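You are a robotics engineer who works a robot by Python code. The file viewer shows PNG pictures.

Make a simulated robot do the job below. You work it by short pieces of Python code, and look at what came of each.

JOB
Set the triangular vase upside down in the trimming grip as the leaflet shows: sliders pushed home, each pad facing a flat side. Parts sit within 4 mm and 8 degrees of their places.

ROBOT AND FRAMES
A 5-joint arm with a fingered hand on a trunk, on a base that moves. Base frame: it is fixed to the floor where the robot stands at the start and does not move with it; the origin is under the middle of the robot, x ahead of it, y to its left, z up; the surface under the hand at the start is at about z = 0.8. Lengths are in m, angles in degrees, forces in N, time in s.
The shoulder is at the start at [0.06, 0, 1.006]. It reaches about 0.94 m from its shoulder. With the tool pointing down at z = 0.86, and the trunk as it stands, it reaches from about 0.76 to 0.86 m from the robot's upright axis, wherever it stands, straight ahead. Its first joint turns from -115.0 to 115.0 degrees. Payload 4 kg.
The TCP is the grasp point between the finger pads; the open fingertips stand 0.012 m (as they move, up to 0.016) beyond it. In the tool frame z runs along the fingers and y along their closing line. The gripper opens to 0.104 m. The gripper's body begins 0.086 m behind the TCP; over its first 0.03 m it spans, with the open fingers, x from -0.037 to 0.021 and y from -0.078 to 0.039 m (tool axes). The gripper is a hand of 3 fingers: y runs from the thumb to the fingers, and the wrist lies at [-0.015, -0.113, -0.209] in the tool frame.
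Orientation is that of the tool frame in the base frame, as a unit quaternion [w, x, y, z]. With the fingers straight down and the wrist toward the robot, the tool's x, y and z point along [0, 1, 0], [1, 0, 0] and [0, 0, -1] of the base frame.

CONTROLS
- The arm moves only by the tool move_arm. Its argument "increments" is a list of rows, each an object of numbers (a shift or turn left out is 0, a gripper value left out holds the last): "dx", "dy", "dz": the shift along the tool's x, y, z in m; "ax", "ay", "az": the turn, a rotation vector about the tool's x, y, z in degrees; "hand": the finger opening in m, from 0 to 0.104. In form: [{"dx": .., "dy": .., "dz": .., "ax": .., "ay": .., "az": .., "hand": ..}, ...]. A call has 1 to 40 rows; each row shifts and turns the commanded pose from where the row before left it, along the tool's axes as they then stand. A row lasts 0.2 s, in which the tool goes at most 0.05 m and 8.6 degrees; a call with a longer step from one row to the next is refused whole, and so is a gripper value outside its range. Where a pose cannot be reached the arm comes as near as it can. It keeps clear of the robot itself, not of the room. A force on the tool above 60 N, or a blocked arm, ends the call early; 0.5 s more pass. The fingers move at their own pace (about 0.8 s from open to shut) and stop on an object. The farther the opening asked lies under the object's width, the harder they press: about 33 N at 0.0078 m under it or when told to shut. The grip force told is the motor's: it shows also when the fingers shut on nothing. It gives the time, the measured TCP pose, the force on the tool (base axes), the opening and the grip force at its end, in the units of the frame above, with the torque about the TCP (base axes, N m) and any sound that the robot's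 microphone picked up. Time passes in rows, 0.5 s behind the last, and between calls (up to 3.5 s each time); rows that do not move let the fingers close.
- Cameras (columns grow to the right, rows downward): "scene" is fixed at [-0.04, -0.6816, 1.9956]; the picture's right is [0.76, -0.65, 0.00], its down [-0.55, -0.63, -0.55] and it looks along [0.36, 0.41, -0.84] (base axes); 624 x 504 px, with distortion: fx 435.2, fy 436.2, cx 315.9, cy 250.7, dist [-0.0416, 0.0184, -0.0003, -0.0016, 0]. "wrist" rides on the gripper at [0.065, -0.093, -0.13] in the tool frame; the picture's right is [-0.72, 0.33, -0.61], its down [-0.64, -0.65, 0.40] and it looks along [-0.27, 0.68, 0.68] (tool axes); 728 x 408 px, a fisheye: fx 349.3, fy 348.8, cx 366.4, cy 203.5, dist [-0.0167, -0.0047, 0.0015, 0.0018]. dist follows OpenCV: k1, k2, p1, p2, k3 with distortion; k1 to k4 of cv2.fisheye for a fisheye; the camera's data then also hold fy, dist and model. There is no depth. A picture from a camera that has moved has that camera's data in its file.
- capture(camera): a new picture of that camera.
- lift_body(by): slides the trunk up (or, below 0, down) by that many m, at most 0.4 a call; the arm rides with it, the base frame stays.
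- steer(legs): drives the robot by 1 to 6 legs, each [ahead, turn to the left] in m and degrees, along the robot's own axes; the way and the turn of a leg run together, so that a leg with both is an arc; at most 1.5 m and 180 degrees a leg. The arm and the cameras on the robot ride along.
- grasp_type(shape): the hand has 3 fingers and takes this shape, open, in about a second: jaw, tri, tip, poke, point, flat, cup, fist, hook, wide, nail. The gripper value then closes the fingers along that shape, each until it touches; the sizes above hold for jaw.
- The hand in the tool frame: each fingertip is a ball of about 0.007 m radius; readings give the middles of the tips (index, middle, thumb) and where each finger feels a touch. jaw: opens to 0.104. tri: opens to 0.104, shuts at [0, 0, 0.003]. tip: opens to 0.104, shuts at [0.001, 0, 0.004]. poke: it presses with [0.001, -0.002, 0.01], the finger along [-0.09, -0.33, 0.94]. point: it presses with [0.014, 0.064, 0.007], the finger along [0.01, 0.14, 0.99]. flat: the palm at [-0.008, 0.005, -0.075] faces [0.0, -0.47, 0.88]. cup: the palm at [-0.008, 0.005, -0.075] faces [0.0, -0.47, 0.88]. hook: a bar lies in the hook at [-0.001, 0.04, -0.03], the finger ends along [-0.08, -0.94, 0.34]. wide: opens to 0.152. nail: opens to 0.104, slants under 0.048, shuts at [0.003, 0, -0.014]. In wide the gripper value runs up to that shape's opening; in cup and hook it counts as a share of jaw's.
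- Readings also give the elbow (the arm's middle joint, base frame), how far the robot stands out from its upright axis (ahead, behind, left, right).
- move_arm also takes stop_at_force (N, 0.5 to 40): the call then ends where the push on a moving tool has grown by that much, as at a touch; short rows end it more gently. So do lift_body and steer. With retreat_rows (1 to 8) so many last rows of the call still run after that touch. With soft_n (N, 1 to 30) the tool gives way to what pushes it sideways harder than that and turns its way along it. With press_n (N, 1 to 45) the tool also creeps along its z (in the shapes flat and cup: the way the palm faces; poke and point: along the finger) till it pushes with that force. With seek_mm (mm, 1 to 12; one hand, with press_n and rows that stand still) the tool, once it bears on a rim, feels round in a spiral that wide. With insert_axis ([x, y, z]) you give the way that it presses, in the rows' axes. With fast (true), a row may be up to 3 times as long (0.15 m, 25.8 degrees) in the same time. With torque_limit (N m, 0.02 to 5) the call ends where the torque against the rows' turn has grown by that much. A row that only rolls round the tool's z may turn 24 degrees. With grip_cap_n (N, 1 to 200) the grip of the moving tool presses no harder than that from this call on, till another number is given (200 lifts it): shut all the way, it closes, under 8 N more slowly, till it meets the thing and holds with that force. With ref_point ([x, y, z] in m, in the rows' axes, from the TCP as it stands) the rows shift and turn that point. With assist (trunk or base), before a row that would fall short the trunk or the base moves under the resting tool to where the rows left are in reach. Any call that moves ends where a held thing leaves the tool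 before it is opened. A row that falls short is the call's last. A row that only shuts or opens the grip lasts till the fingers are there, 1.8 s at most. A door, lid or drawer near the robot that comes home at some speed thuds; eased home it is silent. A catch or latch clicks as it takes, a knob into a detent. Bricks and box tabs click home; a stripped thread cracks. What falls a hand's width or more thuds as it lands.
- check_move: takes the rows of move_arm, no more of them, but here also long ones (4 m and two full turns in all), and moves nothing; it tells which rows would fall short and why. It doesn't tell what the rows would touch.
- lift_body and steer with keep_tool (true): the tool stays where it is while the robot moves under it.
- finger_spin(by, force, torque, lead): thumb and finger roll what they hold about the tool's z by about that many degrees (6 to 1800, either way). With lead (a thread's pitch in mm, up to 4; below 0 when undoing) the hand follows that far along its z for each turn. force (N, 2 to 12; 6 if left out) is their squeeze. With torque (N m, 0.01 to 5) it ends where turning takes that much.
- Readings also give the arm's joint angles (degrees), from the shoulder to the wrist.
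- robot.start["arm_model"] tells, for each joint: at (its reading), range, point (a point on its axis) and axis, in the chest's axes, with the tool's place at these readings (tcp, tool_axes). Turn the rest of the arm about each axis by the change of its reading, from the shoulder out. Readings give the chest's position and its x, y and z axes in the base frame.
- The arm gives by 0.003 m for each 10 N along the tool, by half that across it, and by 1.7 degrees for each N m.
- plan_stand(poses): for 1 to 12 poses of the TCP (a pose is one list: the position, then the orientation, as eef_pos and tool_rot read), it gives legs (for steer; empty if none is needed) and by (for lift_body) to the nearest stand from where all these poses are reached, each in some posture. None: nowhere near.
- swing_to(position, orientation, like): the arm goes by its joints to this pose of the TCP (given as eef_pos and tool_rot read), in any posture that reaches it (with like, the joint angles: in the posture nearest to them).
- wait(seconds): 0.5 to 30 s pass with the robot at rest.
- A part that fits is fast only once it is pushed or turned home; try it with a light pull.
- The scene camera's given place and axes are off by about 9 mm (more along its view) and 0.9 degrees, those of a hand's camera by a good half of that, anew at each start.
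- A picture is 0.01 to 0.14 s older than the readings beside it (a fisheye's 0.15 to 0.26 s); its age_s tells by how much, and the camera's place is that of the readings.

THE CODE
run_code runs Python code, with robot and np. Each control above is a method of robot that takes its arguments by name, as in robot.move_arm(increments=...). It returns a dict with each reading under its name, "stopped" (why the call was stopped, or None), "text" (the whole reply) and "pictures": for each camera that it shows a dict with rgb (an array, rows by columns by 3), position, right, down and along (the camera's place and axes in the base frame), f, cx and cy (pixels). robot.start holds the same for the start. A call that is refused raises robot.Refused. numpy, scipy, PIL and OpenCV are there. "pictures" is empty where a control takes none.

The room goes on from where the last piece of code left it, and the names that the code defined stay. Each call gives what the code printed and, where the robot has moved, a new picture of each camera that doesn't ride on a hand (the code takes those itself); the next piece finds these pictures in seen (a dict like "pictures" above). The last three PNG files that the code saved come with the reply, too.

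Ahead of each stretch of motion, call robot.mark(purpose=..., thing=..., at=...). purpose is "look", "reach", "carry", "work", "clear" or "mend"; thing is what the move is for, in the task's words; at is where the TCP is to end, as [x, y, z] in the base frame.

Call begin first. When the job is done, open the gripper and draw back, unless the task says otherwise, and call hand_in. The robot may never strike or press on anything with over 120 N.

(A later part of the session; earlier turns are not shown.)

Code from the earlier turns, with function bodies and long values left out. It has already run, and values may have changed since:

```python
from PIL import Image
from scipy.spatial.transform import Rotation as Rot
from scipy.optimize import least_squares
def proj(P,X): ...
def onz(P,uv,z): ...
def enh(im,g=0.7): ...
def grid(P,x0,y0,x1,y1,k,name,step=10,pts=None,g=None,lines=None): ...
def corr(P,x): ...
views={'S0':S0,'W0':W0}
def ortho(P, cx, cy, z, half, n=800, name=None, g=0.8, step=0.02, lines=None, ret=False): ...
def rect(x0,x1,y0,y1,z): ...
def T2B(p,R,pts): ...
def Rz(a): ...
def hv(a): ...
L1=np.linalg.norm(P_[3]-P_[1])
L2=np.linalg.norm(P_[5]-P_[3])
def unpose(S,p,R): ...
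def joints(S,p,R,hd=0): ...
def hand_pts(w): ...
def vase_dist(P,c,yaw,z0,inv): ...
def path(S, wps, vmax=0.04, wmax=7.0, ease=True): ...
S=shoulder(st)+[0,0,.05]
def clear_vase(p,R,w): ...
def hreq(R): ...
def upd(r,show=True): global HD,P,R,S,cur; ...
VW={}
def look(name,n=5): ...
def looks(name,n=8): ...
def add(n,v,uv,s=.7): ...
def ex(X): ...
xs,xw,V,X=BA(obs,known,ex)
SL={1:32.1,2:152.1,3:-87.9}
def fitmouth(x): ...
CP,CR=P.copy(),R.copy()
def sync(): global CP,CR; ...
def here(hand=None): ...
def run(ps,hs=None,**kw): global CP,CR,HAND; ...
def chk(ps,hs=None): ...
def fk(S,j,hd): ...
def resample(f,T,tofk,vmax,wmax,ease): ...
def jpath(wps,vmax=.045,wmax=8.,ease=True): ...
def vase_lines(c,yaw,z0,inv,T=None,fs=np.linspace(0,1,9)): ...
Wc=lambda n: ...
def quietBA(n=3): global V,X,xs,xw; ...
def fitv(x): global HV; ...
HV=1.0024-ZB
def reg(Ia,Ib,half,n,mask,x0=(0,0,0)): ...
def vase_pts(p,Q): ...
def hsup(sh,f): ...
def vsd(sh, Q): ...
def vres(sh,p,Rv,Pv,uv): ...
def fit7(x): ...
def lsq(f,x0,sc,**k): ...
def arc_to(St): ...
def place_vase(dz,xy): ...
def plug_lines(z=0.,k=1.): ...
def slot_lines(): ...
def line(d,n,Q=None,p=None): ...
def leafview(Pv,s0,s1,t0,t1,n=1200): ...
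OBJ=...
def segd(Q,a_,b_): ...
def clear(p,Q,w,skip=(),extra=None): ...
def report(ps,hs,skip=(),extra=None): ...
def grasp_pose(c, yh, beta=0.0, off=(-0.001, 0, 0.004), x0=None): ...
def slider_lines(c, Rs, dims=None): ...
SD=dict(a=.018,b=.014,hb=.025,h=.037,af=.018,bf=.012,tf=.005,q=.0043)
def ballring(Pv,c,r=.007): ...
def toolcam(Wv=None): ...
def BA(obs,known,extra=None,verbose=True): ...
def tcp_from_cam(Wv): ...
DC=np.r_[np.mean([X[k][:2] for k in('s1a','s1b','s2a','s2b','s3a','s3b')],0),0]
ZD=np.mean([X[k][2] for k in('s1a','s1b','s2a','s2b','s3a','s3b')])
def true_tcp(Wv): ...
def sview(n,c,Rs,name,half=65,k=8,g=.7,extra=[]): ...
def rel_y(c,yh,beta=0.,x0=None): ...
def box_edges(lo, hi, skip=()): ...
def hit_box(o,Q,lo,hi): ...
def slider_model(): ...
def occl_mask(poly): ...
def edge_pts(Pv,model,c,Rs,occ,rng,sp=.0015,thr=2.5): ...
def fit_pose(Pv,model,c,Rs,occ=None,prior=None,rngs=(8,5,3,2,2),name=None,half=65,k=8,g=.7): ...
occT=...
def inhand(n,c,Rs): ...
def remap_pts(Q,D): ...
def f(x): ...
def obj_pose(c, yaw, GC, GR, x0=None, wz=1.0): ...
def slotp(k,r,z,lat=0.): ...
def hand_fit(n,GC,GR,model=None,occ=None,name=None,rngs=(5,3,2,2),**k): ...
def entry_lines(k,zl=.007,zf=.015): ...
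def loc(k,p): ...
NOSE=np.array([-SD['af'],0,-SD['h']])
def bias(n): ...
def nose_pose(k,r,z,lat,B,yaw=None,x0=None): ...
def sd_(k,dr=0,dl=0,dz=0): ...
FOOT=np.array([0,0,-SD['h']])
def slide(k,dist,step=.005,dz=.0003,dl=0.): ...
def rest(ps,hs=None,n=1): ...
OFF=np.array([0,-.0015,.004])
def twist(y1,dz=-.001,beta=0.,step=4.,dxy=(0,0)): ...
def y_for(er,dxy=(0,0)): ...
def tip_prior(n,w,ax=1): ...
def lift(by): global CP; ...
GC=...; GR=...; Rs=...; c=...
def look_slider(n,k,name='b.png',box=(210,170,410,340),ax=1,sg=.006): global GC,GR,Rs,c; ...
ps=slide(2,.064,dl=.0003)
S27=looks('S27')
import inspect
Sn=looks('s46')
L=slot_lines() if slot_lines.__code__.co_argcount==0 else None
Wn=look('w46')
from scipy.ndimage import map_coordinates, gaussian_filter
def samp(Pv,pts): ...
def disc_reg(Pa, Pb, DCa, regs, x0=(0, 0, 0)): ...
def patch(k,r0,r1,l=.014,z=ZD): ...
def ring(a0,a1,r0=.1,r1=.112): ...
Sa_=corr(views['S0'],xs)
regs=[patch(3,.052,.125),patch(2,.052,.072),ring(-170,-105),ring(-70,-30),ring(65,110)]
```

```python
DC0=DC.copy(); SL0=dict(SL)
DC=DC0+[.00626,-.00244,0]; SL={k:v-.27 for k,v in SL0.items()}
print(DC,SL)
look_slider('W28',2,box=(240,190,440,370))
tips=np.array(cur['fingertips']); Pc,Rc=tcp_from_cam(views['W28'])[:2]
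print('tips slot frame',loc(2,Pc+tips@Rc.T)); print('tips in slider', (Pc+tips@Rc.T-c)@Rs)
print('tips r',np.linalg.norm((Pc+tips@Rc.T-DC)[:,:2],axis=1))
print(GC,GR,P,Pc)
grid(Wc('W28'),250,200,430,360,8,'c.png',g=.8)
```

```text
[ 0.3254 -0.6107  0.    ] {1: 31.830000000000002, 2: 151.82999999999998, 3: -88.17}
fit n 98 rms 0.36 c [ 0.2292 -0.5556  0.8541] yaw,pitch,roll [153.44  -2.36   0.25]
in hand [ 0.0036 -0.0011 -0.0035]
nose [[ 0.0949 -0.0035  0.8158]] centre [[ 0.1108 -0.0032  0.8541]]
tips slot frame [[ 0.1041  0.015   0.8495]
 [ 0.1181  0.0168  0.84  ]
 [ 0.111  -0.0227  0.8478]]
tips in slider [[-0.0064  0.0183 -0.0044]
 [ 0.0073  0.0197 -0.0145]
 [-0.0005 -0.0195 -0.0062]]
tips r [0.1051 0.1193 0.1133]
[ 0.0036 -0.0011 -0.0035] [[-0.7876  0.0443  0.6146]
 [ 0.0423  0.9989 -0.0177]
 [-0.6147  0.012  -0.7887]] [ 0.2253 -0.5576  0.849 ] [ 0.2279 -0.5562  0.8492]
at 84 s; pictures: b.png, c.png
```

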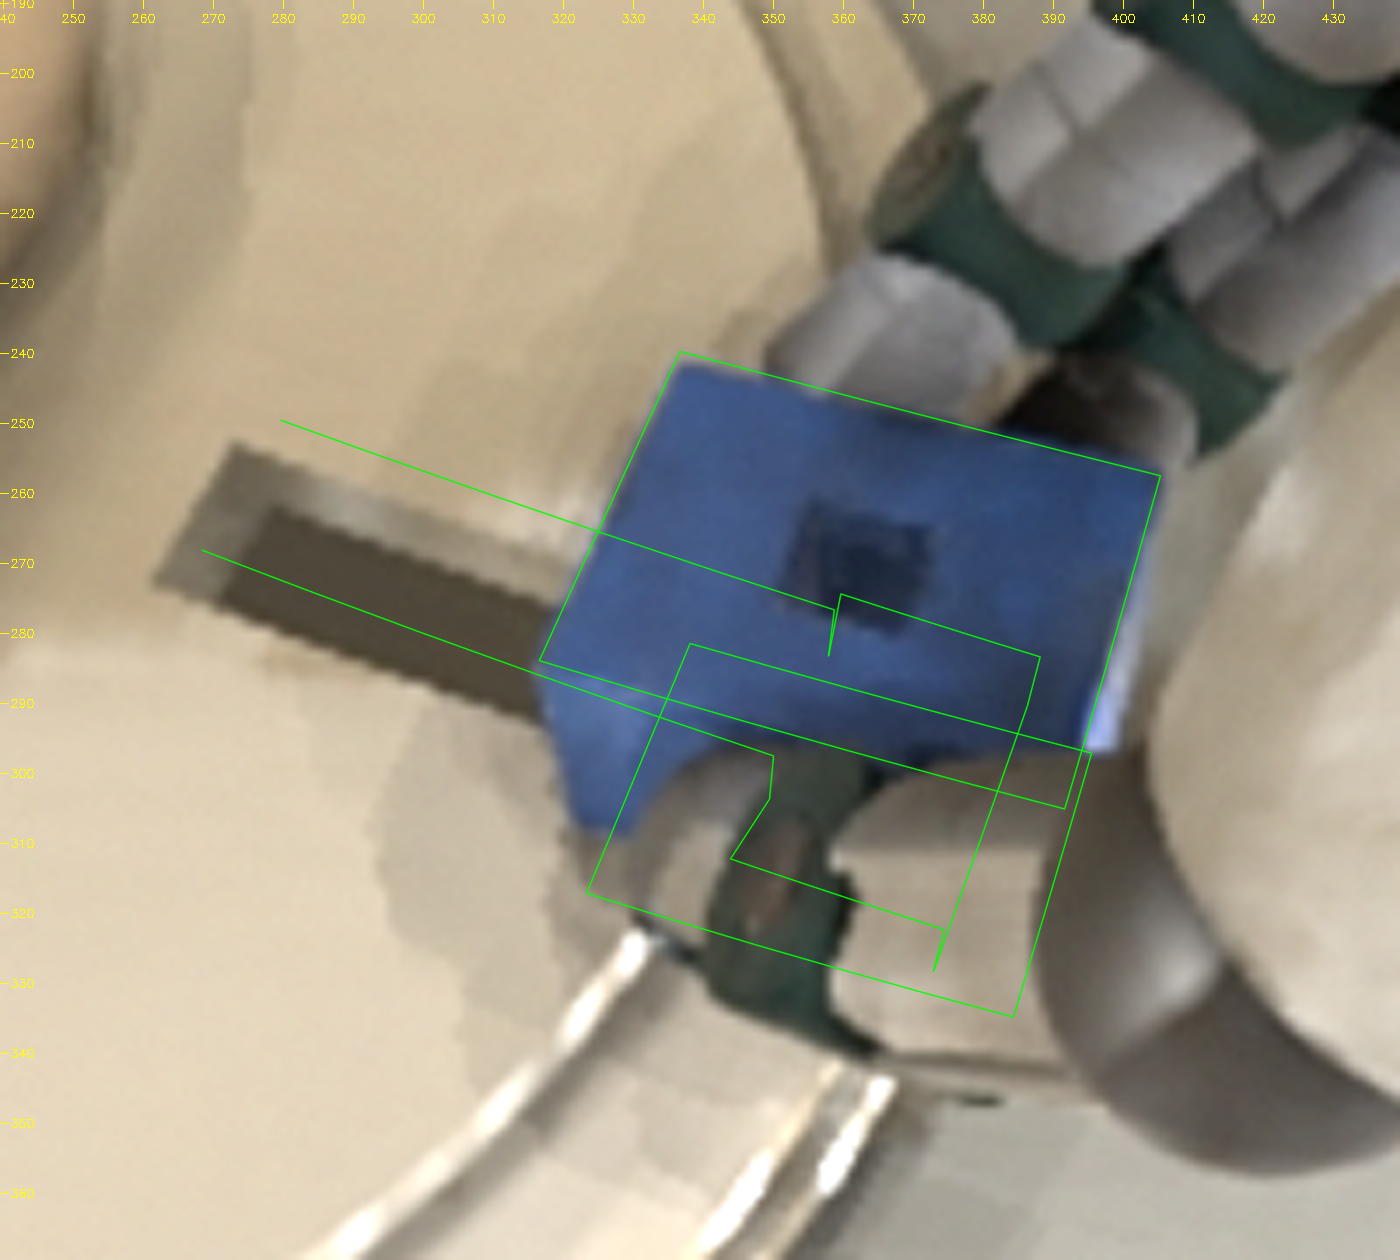

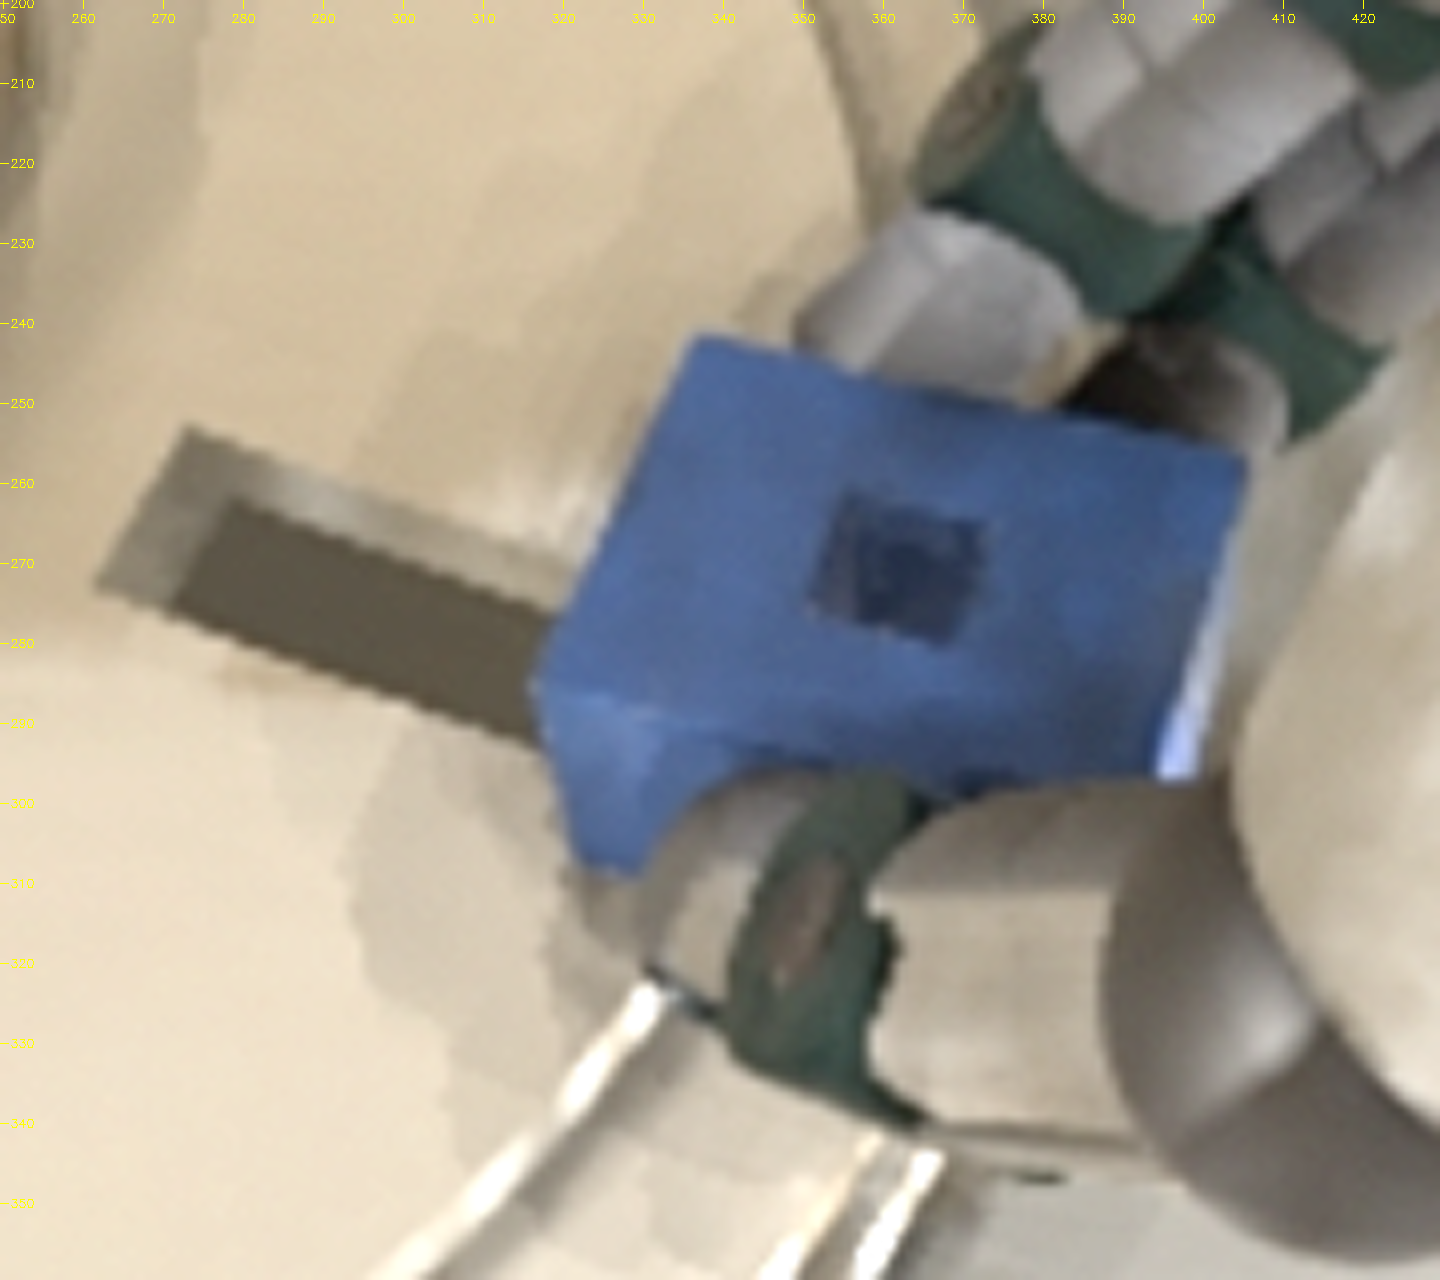

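```python
robot.mark(purpose='mend',thing='slider',at=[float(v) for v in P])
sync()
ps,hs=rest([(CP.copy(),CR.copy())],[.033],2)
r=run(ps,hs); print(r['text'])
c_old,Rs_old=c.copy(),Rs.copy()
look('W29'); 
Pv=Wc('W29')
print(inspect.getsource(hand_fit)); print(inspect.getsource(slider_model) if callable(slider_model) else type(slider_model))
grid(Pv,250,200,430,360,8,'c.png',g=.8,lines=slider_lines(c,Rs)[0:1]+entry_lines(2))
```

```text
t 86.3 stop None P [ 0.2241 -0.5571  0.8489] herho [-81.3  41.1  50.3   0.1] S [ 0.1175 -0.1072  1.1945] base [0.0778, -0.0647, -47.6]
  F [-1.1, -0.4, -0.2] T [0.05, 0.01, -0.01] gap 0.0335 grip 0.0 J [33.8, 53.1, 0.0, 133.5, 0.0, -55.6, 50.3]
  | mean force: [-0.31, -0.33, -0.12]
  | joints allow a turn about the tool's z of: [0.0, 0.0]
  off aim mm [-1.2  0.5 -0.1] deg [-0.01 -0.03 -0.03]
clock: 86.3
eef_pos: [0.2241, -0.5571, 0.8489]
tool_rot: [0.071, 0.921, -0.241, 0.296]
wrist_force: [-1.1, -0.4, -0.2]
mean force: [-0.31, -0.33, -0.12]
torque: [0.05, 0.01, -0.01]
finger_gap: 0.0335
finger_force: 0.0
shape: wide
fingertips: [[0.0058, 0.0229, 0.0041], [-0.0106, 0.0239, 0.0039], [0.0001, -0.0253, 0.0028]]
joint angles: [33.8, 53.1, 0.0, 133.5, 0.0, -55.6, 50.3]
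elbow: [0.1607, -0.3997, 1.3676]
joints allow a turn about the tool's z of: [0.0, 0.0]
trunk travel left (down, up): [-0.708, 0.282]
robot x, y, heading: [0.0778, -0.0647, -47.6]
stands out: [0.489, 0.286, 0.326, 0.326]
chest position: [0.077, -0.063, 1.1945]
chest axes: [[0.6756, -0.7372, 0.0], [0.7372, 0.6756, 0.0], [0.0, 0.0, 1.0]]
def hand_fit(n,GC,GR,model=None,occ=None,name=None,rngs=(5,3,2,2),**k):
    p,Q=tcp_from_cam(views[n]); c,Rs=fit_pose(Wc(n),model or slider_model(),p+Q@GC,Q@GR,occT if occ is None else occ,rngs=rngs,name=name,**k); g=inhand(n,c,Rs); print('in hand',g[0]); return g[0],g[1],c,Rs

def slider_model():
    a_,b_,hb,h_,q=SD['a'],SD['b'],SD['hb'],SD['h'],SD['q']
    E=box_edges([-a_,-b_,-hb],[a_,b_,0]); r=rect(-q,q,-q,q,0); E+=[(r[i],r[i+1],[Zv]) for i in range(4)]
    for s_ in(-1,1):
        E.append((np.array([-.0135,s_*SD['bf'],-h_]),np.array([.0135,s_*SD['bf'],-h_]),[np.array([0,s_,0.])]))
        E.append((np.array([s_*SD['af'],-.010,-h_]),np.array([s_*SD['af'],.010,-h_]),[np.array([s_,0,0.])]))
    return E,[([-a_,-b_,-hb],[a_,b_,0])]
at 86 s; pictures: scene, c.png
```

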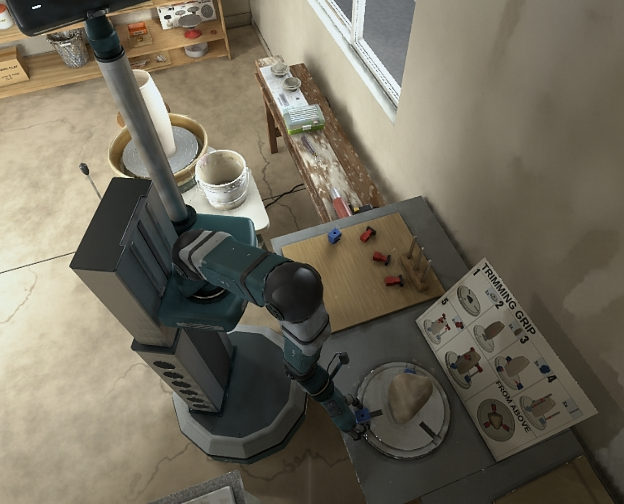

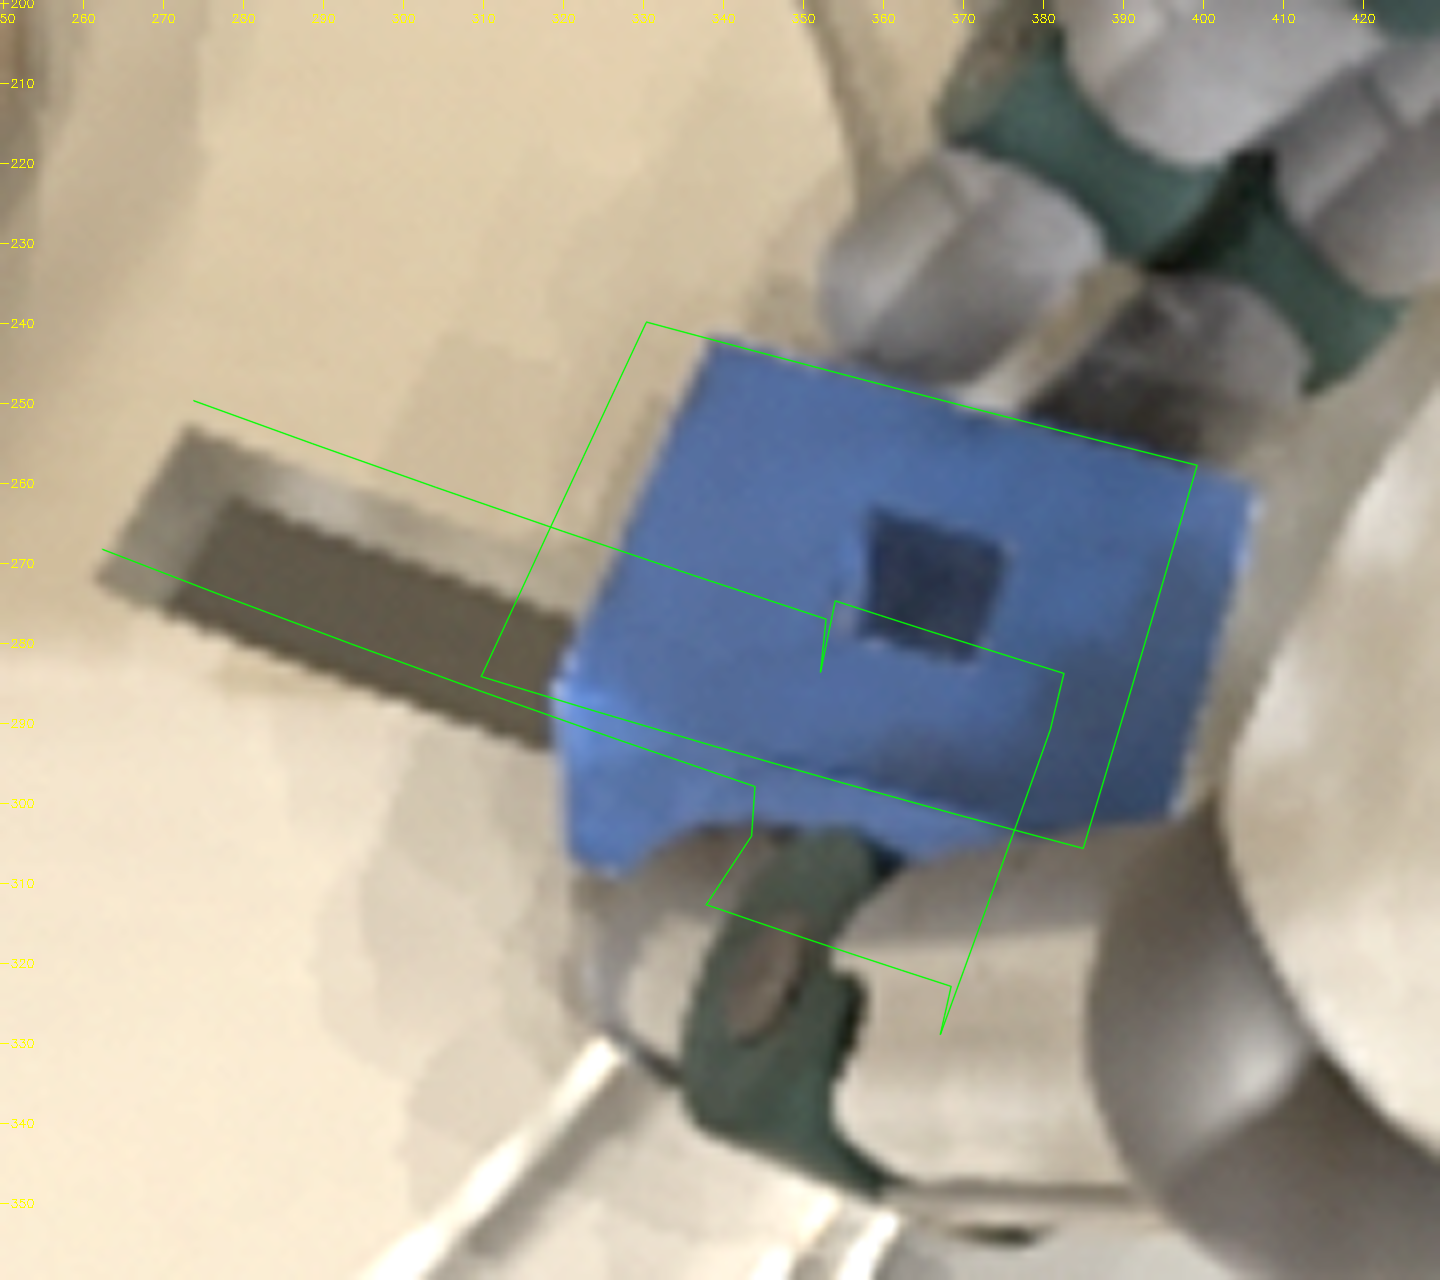

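```python
Pv=Wc('W29')
p_,Q_=tcp_from_cam(views['W29'])
c,Rs=fit_pose(Pv,slider_model(),p_+Q_@GC+sd_(2,.001,0,-.001),Rz(SL[2]),occT,prior=lambda c,R:np.r_[(c[2]-.8527)/3e-4],rngs=(5,3,2,2),name='f.png',half=70)
print(loc(2,c))
for uv in [(273.3,252.8),(261.3,272),(321,277),(318,293.2)]: print(uv,loc(2,onz(Pv,uv,ZD)))
print('tips',loc(2,p_+np.array(cur['fingertips'])@Q_.T))
```

```text
fit n 78 rms 0.29 c [ 0.2251 -0.5549  0.8527] yaw,pitch,roll [153.5   -1.09   0.78]
[[ 0.1148 -0.0019  0.8527]]
(273.3, 252.8) [[0.0598 0.0049 0.8315]]
(261.3, 272) [[ 0.0596 -0.0095  0.8315]]
(321, 277) [[0.0911 0.0005 0.8315]]
(318, 293.2) [[ 0.0935 -0.0094  0.8315]]
tips [[ 0.1078  0.0224  0.8485]
 [ 0.1212  0.0231  0.8392]
 [ 0.1123 -0.0259  0.8467]]
at 86 s; pictures: f.png
```

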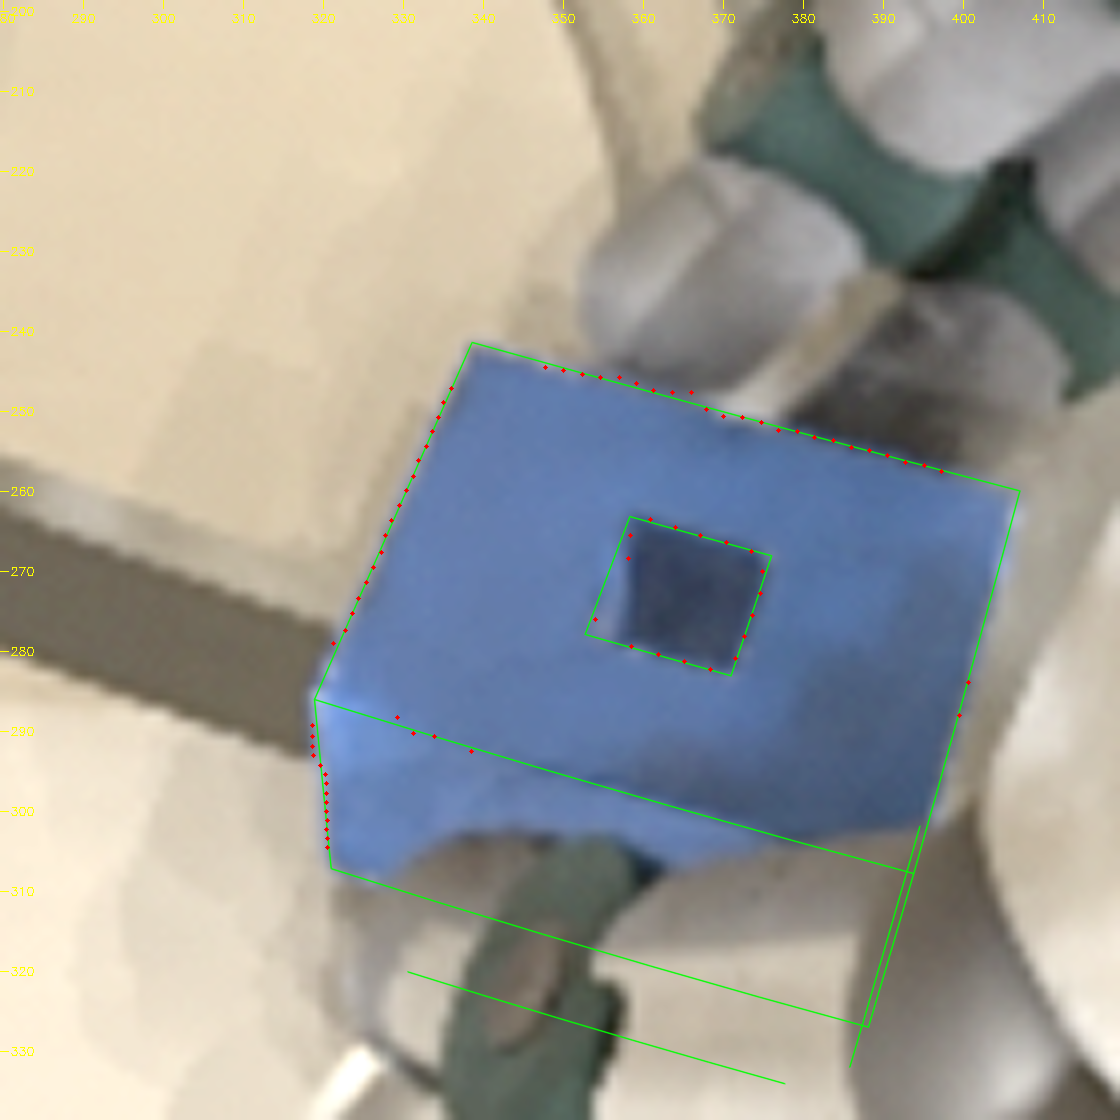

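```python
print(FOOT,NOSE,SD,OFF)
GC,GR=inhand('W29',c,Rz(SL[2]))
print(GC)
ps=slide(2,.04,.005,0)
for q,Q in ps: print(loc(2,q+Q@GC).round(4),Rot.from_matrix(Q@GR).as_euler('ZYX',degrees=True).round(2),np.round(unpose(S,q,Q),1),loc(2,q+np.array(cur['fingertips'])@Q.T)[:,2].round(4))
```

```text
[ 0.      0.     -0.0376] [-0.0174  0.     -0.0376] {'a': np.float64(0.01782090870694243), 'b': np.float64(0.013905982507157048), 'hb': np.float64(0.021823352331928673), 'h': np.float64(0.037629822100562496), 'af': np.float64(0.01740620986481961), 'bf': np.float64(0.012497847216771392), 'tf': 0.005, 'q': np.float64(0.004453827192132886)} [ 0.     -0.0015  0.004 ]
[ 0.0021 -0.0013 -0.0034]
[[ 0.1088 -0.0009  0.853 ]] [152.2    0.28  -0.22] [-80.6  41.   50.7   0. ] [0.8488 0.8393 0.8471]
[[ 0.1039 -0.0008  0.853 ]] [152.45   0.48  -0.37] [-80.2  41.   51.    0. ] [0.8487 0.8392 0.8472]
[[ 0.099  -0.0007  0.853 ]] [152.69   0.66  -0.52] [-79.7  41.   51.3   0. ] [0.8487 0.8392 0.8473]
[[ 0.0942 -0.0006  0.853 ]] [152.93   0.84  -0.67] [-79.3  41.   51.7   0. ] [0.8486 0.8391 0.8473]
[[ 0.0893 -0.0005  0.853 ]] [153.17   1.02  -0.82] [-78.8  41.   52.    0. ] [0.8486 0.839  0.8474]
[[ 0.0844 -0.0003  0.853 ]] [153.41   1.2   -0.97] [-78.4  41.1  52.3   0. ] [0.8485 0.8389 0.8475]
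[[ 0.0795 -0.0002  0.853 ]] [153.64   1.37  -1.12] [-78.   41.1  52.6   0. ] [0.8485 0.8388 0.8475]
[[ 0.0746 -0.0001  0.853 ]] [153.87   1.53  -1.27] [-77.5  41.1  52.9   0. ] [0.8484 0.8387 0.8476]
at 86 s; pictures: none, as the robot has not moved
```

```python
robot.mark(purpose='work',thing='slider',at=[float(v) for v in CP+sd_(2,-.037)])
ps=line(sd_(2,0,-.0003,.0015),1); ps,hs=rest(ps,[.024],1); hs[-1]=.015
r=run(ps,hs,grip_cap_n=3)
print(cur['fingertips'],cur.get('touch'))
GC=GC+CR.T@np.array([0,0,-.0015])
ps=slide(2,.041,.005,0)
ps,hs=rest(ps)
r=run(ps,None,stop_at_force=4); print(r['stopped'])
look('W30'); Pv=Wc('W30'); p_,Q_=tcp_from_cam(views['W30'])
c,Rs=fit_pose(Pv,slider_model(),p_+Q_@GC,Rz(SL[2]),occT,prior=lambda c,R:np.r_[(c[2]-.8527)/3e-4],rngs=(8,5,3,2,2),name='f.png',half=90,k=6)
print(loc(2,c))
```

```text
t 87.4 stop None P [ 0.2229 -0.5582  0.8499] herho [-81.6  41.1  50.1   0.3] S [ 0.1176 -0.1072  1.1945] base [0.0778, -0.0647, -47.6]
  F [-0.1, -0.3, -0.9] T [-0.02, 0.02, 0.0] gap 0.0261 grip 3.1 J [33.8, 52.8, 0.0, 133.7, 0.0, -55.4, 50.3]
  | touch: [[0.0058, 0.0128, 0.0042], [-0.0112, 0.013, 0.0032], [0.0, -0.0154, 0.0034]]
  | joints allow a turn about the tool's z of: [0.0, 0.0]
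  off aim mm [-2.5 -0.9 -0.6] deg [-0.02  0.02 -0.07]
[[0.0054, 0.0176, 0.0044], [-0.0109, 0.0192, 0.003], [-0.0002, -0.0208, 0.003]] [[0.0058, 0.0128, 0.0042], [-0.0112, 0.013, 0.0032], [0.0, -0.0154, 0.0034]]
t 89.5 stop None P [ 0.2582 -0.5759  0.8512] herho [-77.6  40.6  53.   -0. ] S [ 0.1173 -0.1069  1.1945] base [0.0777, -0.0646, -47.6]
  F [-2.1, 0.7, 1.2] T [0.01, 0.0, -0.02] gap 0.025 grip 4.0 J [30.1, 53.4, 0.0, 129.3, 0.0, -52.1, 53.0]
  | touch: [[0.0058, 0.0116, 0.0043], [-0.011, 0.0134, 0.0039], [-0.0005, -0.016, 0.0029]]
  | joints allow a turn about the tool's z of: [0.0, 0.0]
  off aim mm [-2.3  1.   0.7] deg [-0.42 -0.14 -0.27]
None
fit n 84 rms 0.29 c [ 0.2612 -0.5727  0.8527] yaw,pitch,roll [152.98  -0.78  -2.18]
[[ 0.0745 -0.0032  0.8527]]
at 90 s; pictures: scene, f.png
```

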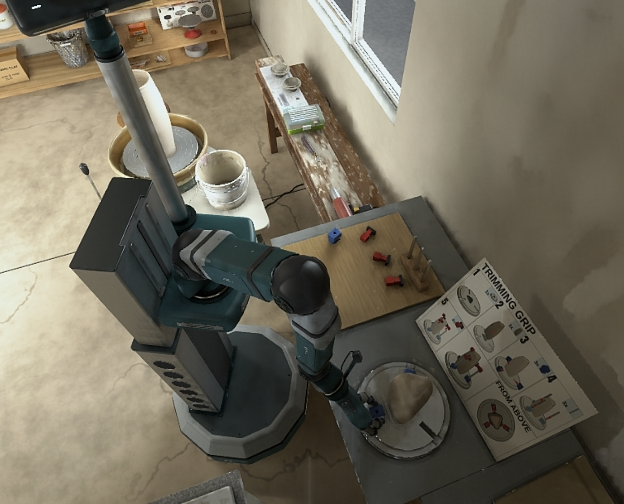

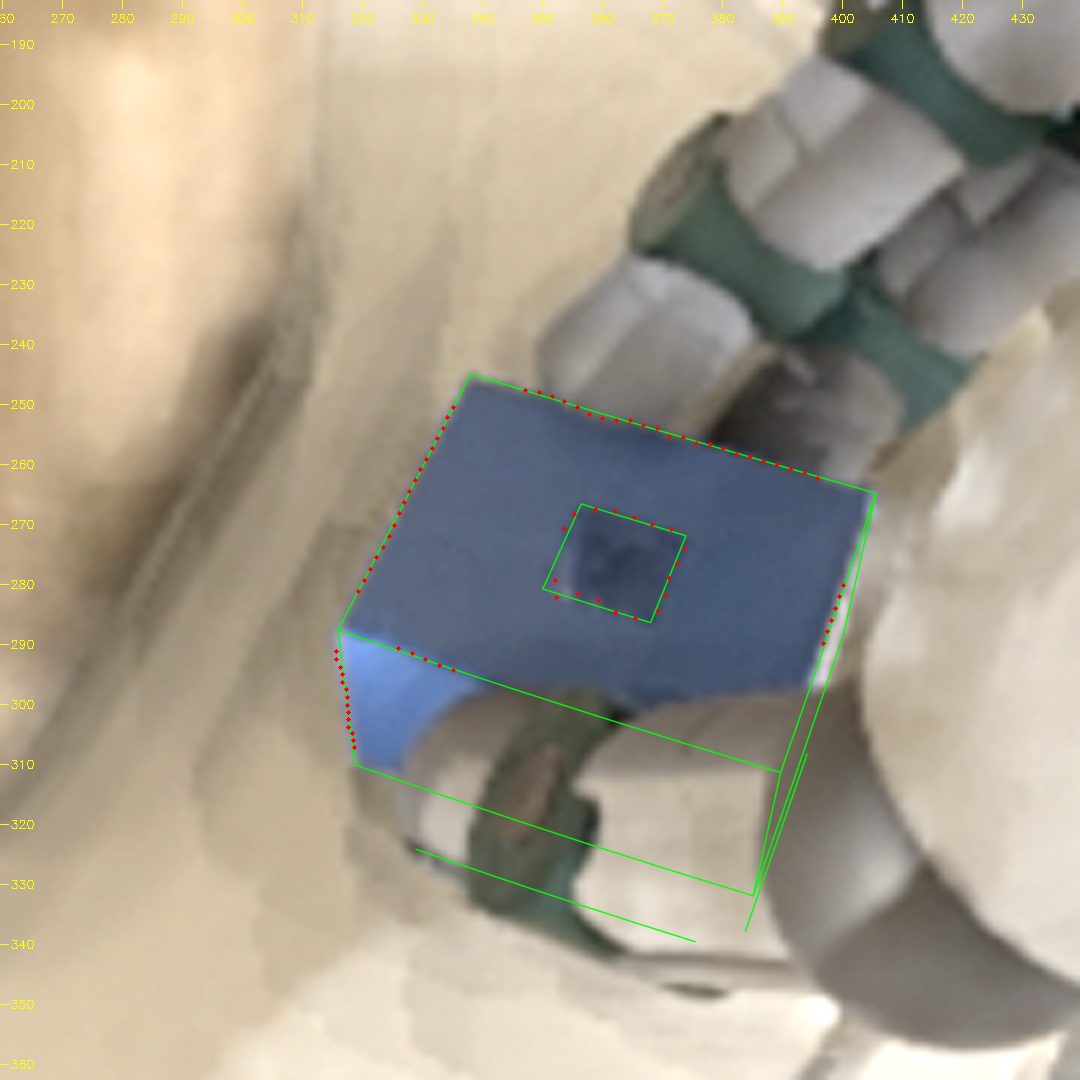

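```python
print(disc_reg(Sa_,looks('S30'),DC0,[q for i,q in enumerate(regs) if i in(0,3,4)],(6,-2,0)))
Pb=P.copy()
ps=line(sd_(2,-.003,0,-.0005),3); ps,hs=rest(ps,None,2)
r=run(ps,None,stop_at_force=2.5); print(r['stopped'], 'moved',(P-Pb)@hv(SL[2]))
look('W31')
a=views['W30']['rgb']; b=views['W31']['rgb']
print(disc_reg(Sa_,looks('S31'),DC0,[q for i,q in enumerate(regs) if i in(0,3,4)],(6,-2,0)))
Image.fromarray(np.vstack([enh(a,.8),enh(b,.8)])).resize((1456,1632),Image.BICUBIC).save('w.png')
```

```text
(array([ 6.2659, -2.4236, -0.3097]), np.float64(0.37828258504472434))
t 90.7 stop None P [ 0.2601 -0.5773  0.8508] herho [-77.6  40.7  52.8   0.2] S [ 0.1172 -0.1071  1.1945] base [0.0777, -0.0647, -47.6]
  F [-3.3, 1.5, -1.0] T [0.03, 0.0, 0.0] gap 0.0227 grip 2.7 J [29.8, 53.3, 0.0, 128.9, 0.0, -51.4, 52.9]
  | mean force: [-4.02, 1.89, -0.16]
  | touch: [[0.006, 0.0129, 0.0043], [-0.0113, 0.0124, 0.0038], [0.0004, -0.0146, 0.003]]
  | joints allow a turn about the tool's z of: [0.0, 0.0]
  off aim mm [-3.   1.   0.8] deg [-0.32 -0.15 -0.16]
None moved -0.002335871391659682
(array([ 6.2723, -2.4149, -0.3189]), np.float64(0.3861218667025066))
at 91 s; pictures: scene, w.png
```

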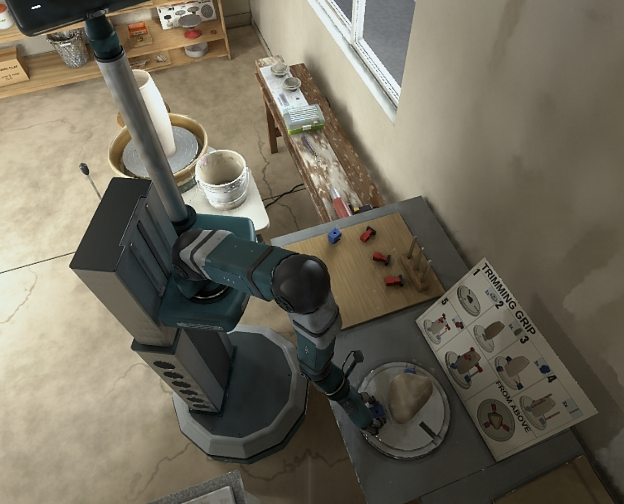

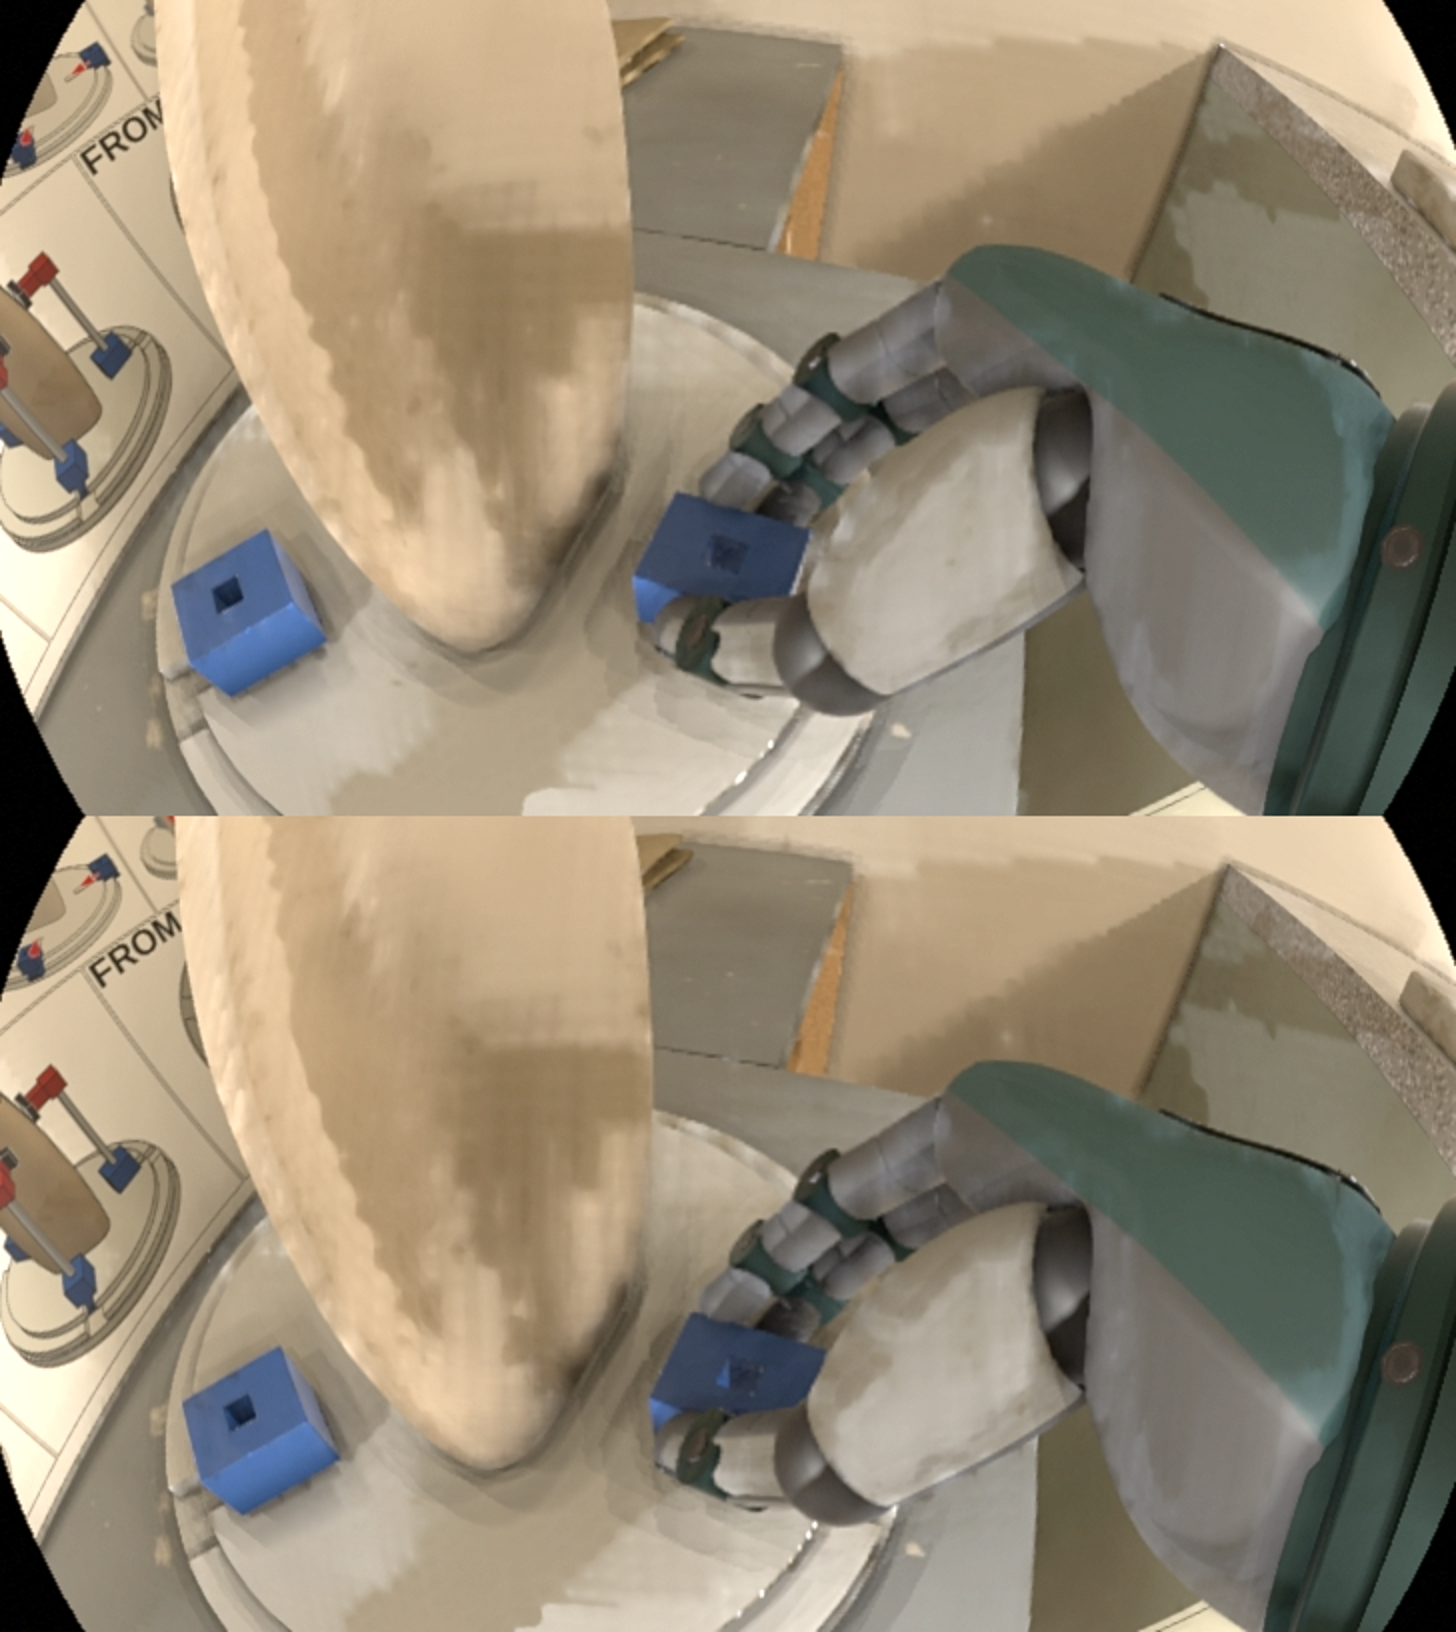

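```python
am=robot.start['arm_model']
OBJ['S1']=(slotp(1,.0765,.835),slotp(1,.0765,.84),.02); OBJ['S2']=(slotp(2,.0765,.835),slotp(2,.0765,.84),.02)
print(L1,L2,HV)
def clear_all(p,Q,w):
    HP,HR=hand_pts(w); H_=T2B(p,Q,HP); d=vase_dist(H_,DC,91.8,ZD,True)-HR; i=d.argmin(); return round(d[i]*1e3),HP[i].round(3)
for beta in(10,14,17,20,24,28):
    print('beta',beta)
    for r_ in(.145,.12,.10,.09,.0765):
        g,Q=grasp_pose(slotp(3,r_,.8527-.0105),SL[3],beta,OFF,[70,10])
        print('  ',r_,g[3:].round(1),clear_all(g[:3],Q,.036),joints(S,g[:3],Q,HD)[0].round())
```

```text
0.341390773161783 0.35664764123711795 0.19209999999999994
beta 10
   0.145 [62.  17.5] (24, array([-0.015, -0.101, -0.192])) [26. 66. 70. 16. 18.]
   0.12 [61.9 18.2] (4, array([-0.015, -0.101, -0.192])) [26. 63. 77. 12. 18.]
   0.1 [61.8 18.7] (-13, array([-0.015, -0.088, -0.175])) [26. 60. 83.  8. 19.]
   0.09 [61.8 19. ] (-20, array([-0.015, -0.088, -0.175])) [25. 59. 86.  7. 19.]
   0.0765 [61.8 19.4] (-29, array([-0.015, -0.075, -0.158])) [25. 58. 89.  5. 19.]
beta 14
   0.145 [66.1 17.3] (38, array([-0.015, -0.101, -0.192])) [26. 68. 64. 24. 17.]
   0.12 [66.1 17.9] (16, array([-0.015, -0.101, -0.192])) [26. 65. 73. 19. 18.]
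   0.1 [66.  18.4] (-2, array([-0.015, -0.088, -0.175])) [25. 62. 79. 16. 18.]
   0.09 [66.  18.7] (-10, array([-0.015, -0.088, -0.175])) [25. 61. 81. 14. 19.]
   0.0765 [65.9 19.1] (-21, array([-0.015, -0.088, -0.175])) [25. 59. 85. 12. 19.]
beta 17
   0.145 [69.3 17. ] (49, array([-0.015, -0.101, -0.192])) [26. 70. 60. 29. 17.]
   0.12 [69.2 17.7] (26, array([-0.015, -0.088, -0.175])) [26. 66. 69. 25. 18.]
   0.1 [69.1 18.2] (7, array([-0.015, -0.088, -0.175])) [25. 63. 75. 21. 18.]
   0.09 [69.1 18.4] (-2, array([-0.015, -0.088, -0.175])) [25. 62. 78. 19. 18.]
   0.0765 [69.1 18.8] (-13, array([-0.015, -0.088, -0.175])) [25. 60. 82. 17. 19.]
beta 20
   0.145 [72.4 16.8] (60, array([-0.015, -0.101, -0.192])) [26. 73. 54. 36. 17.]
   0.12 [72.3 17.4] (36, array([-0.015, -0.088, -0.175])) [26. 68. 64. 30. 17.]
   0.1 [72.3 17.9] (17, array([-0.015, -0.088, -0.175])) [25. 65. 71. 27. 18.]
   0.09 [72.3 18.1] (8, array([-0.015, -0.088, -0.175])) [25. 63. 74. 25. 18.]
   0.0765 [72.2 18.5] (-5, array([-0.015, -0.088, -0.175])) [25. 61. 78. 23. 19.]
beta 24
   0.145 [76.5 16.3] (74, array([-0.015, -0.088, -0.175])) [26. 76. 46. 44. 16.]
   0.12 [76.5 16.9] (50, array([-0.015, -0.088, -0.175])) [26. 71. 57. 38. 17.]
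   0.1 [76.5 17.4] (30, array([-0.015, -0.088, -0.175])) [25. 67. 65. 34. 17.]
   0.09 [76.4 17.6] (21, array([-0.015, -0.088, -0.175])) [25. 66. 68. 32. 18.]
   0.0765 [76.4 18. ] (8, array([-0.015, -0.088, -0.175])) [25. 64. 73. 30. 18.]
beta 28
   0.145 [80.7 15.8] (83, array([ 0.   , -0.025,  0.002])) [26. 82. 34. 55. 16.]
   0.12 [80.7 16.3] (58, array([ 0.   , -0.025,  0.002])) [26. 75. 49. 47. 16.]
   0.1 [80.6 16.8] (38, array([ 0.   , -0.025,  0.002])) [25. 70. 58. 42. 17.]
   0.09 [80.6 17.1] (28, array([ 0.   , -0.025,  0.002])) [25. 68. 62. 40. 17.]
   0.0765 [80.6 17.4] (15, array([ 0.   , -0.025,  0.002])) [25. 66. 67. 37. 17.]
at 91 s; pictures: none, as the robot has not moved
```

```python
cA=np.array([.5629,-.0875,.8486]); BETA=19.
gA,QA=grasp_pose(cA+[0,0,-.0108],3.,BETA,OFF,[70,0]); print(gA,unpose(S,gA[:3],QA),joints(S,gA[:3],QA,HD)[0])
sync(); h,e,rho,_=unpose(S,CP,CR)
pre=gA[:3]+[-.008,0,.045]
ps0=[(CP+sd_(2,.001),CR.copy())]
wps=[np.r_[CP+sd_(2,.001),e,rho,.042],np.r_[CP+sd_(2,.012,0,.028),e,rho,.045],np.r_[.275,-.49,.925,48,42,.05],np.r_[.43,-.30,.93,62,18,.052],np.r_[pre+[-.015,-.02,.012],gA[3]-1,gA[4]+2,.052],np.r_[pre,gA[3:],.052]]
ps,hs=path(S,wps,.045,8)
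ps=ps0+ps; hs=[.042]+hs
ps,hs=rest(ps,hs)
report(ps,hs)
```

```text
[ 0.5656 -0.0873  0.8411 71.982  -2.5801] (np.float64(0.8163571691077733), np.float64(71.98202912984671), np.float64(-2.580070896075141), np.float64(-1.5579378849172779e-09)) [-48.4164  45.8805 116.962   -0.857   -2.5801]
22 [('S2', 1), ('S2', 8), ('S2', 23), ('vase', 41), ('vase', 46), ('vase', 56), ('vase', 72), ('vase', 92), ('floor', 101), ('floor', 101), ('floor', 101), ('floor', 101), ('floor', 101), ('floor', 99), ('floor', 96), ('floor', 92), ('floor', 87), ('A', 66), ('A', 36), ('A', 21), ('A', 17), ('A', 17)]
J min [-48.  24. 121. -52.  -3.] max [ 31.  53. 149.   3.  53.]
would fall short: row 6, 7 (row 6: joint 3 at its end (1 is at the shoulder); short by 0.009 m and 2.0 degrees; another posture of the arm reaches the last pose; with assist the robot looks for a place from which the rows are in reach)
at 91 s; pictures: scene
```

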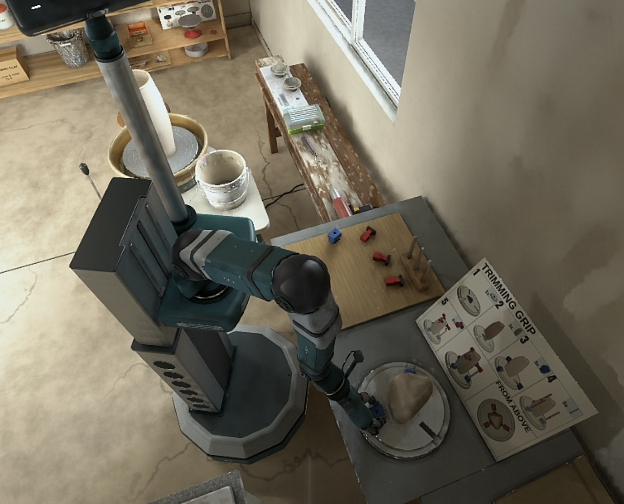

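```python
wps=[np.r_[CP+sd_(2,.001),e,rho,.042],np.r_[CP+sd_(2,.012,0,.026),e+1,rho-1,.045],np.r_[.285,-.495,.905,53,40,.05],np.r_[.44,-.31,.915,65,16,.052],np.r_[pre+[-.012,-.02,.01],gA[3]-1,gA[4]+2,.052],np.r_[pre,gA[3:],.052]]
ps,hs=path(S,wps,.045,8)
ps=ps0+ps; hs=[.042]+hs
ps,hs=rest(ps,hs)
if report(ps,hs):
    robot.mark(purpose='clear',thing='slider',at=[float(v) for v in ps[3][0]])
    # one flowing call; the mark for the reach is set before it
    robot.mark(purpose='reach',thing='third slider',at=[float(v) for v in gA[:3]])
    r=run(ps,hs)
    look('W32'); Pv=Wc('W32')
    c,Rs=fit_pose(Pv,slider_model(),cA,Rz(3),None,prior=lambda c,R:np.r_[(c[2]-.8486)/1e-3,Rot.from_matrix(R).as_euler('ZYX')[1:]/.003],rngs=(10,6,3,2,2),name='f.png',half=60)
    Image.fromarray(enh(Pv['rgb'],.8)).resize((1456,816),Image.BICUBIC).save('w.png')
    S32=looks('S32'); ortho(S32,DC[0],DC[1],.8527,.14,800,'o1.png',lines=[T2B(slotp(k,.0765,.8527),Rz(SL[k]),rect(-.0178,.0178,-.0139,.0139,0)) for k in(1,2)])
```

```text
22 [('S2', 1), ('S2', 8), ('S2', 17), ('S2', 24), ('vase', 33), ('vase', 38), ('vase', 50), ('vase', 71), ('floor', 83), ('floor', 84), ('floor', 84), ('floor', 85), ('floor', 85), ('floor', 84), ('floor', 83), ('floor', 80), ('floor', 77), ('A', 63), ('A', 34), ('A', 21), ('A', 17), ('A', 17)]
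J min [-48.  28. 121. -52.  -3.] max [ 31.  53. 143.   3.  53.]
every row is in reach
t 96.2 stop None P [ 0.5565 -0.0918  0.8875] herho [ 0.3 72.1 -3.6  0.1] S [ 0.1178 -0.1069  1.1945] base [0.0778, -0.0647, -47.6]
  F [0.6, 0.1, -0.8] T [-0.02, 0.02, 0.01] gap 0.0508 grip 0.0 J [-48.0, 37.7, 0.0, 121.1, 0.0, 3.1, -3.3]
  | joints allow a turn about the tool's z of: [0.0, 0.0]
  off aim mm [-1.1 -4.5  1.4] deg [-0.23  0.09  0.42]
fit n 212 rms 0.26 c [ 0.5621 -0.0857  0.8474] yaw,pitch,roll [ 3.54 -0.01 -0.02]
at 96 s; pictures: scene, f.png, w.png, o1.png
```

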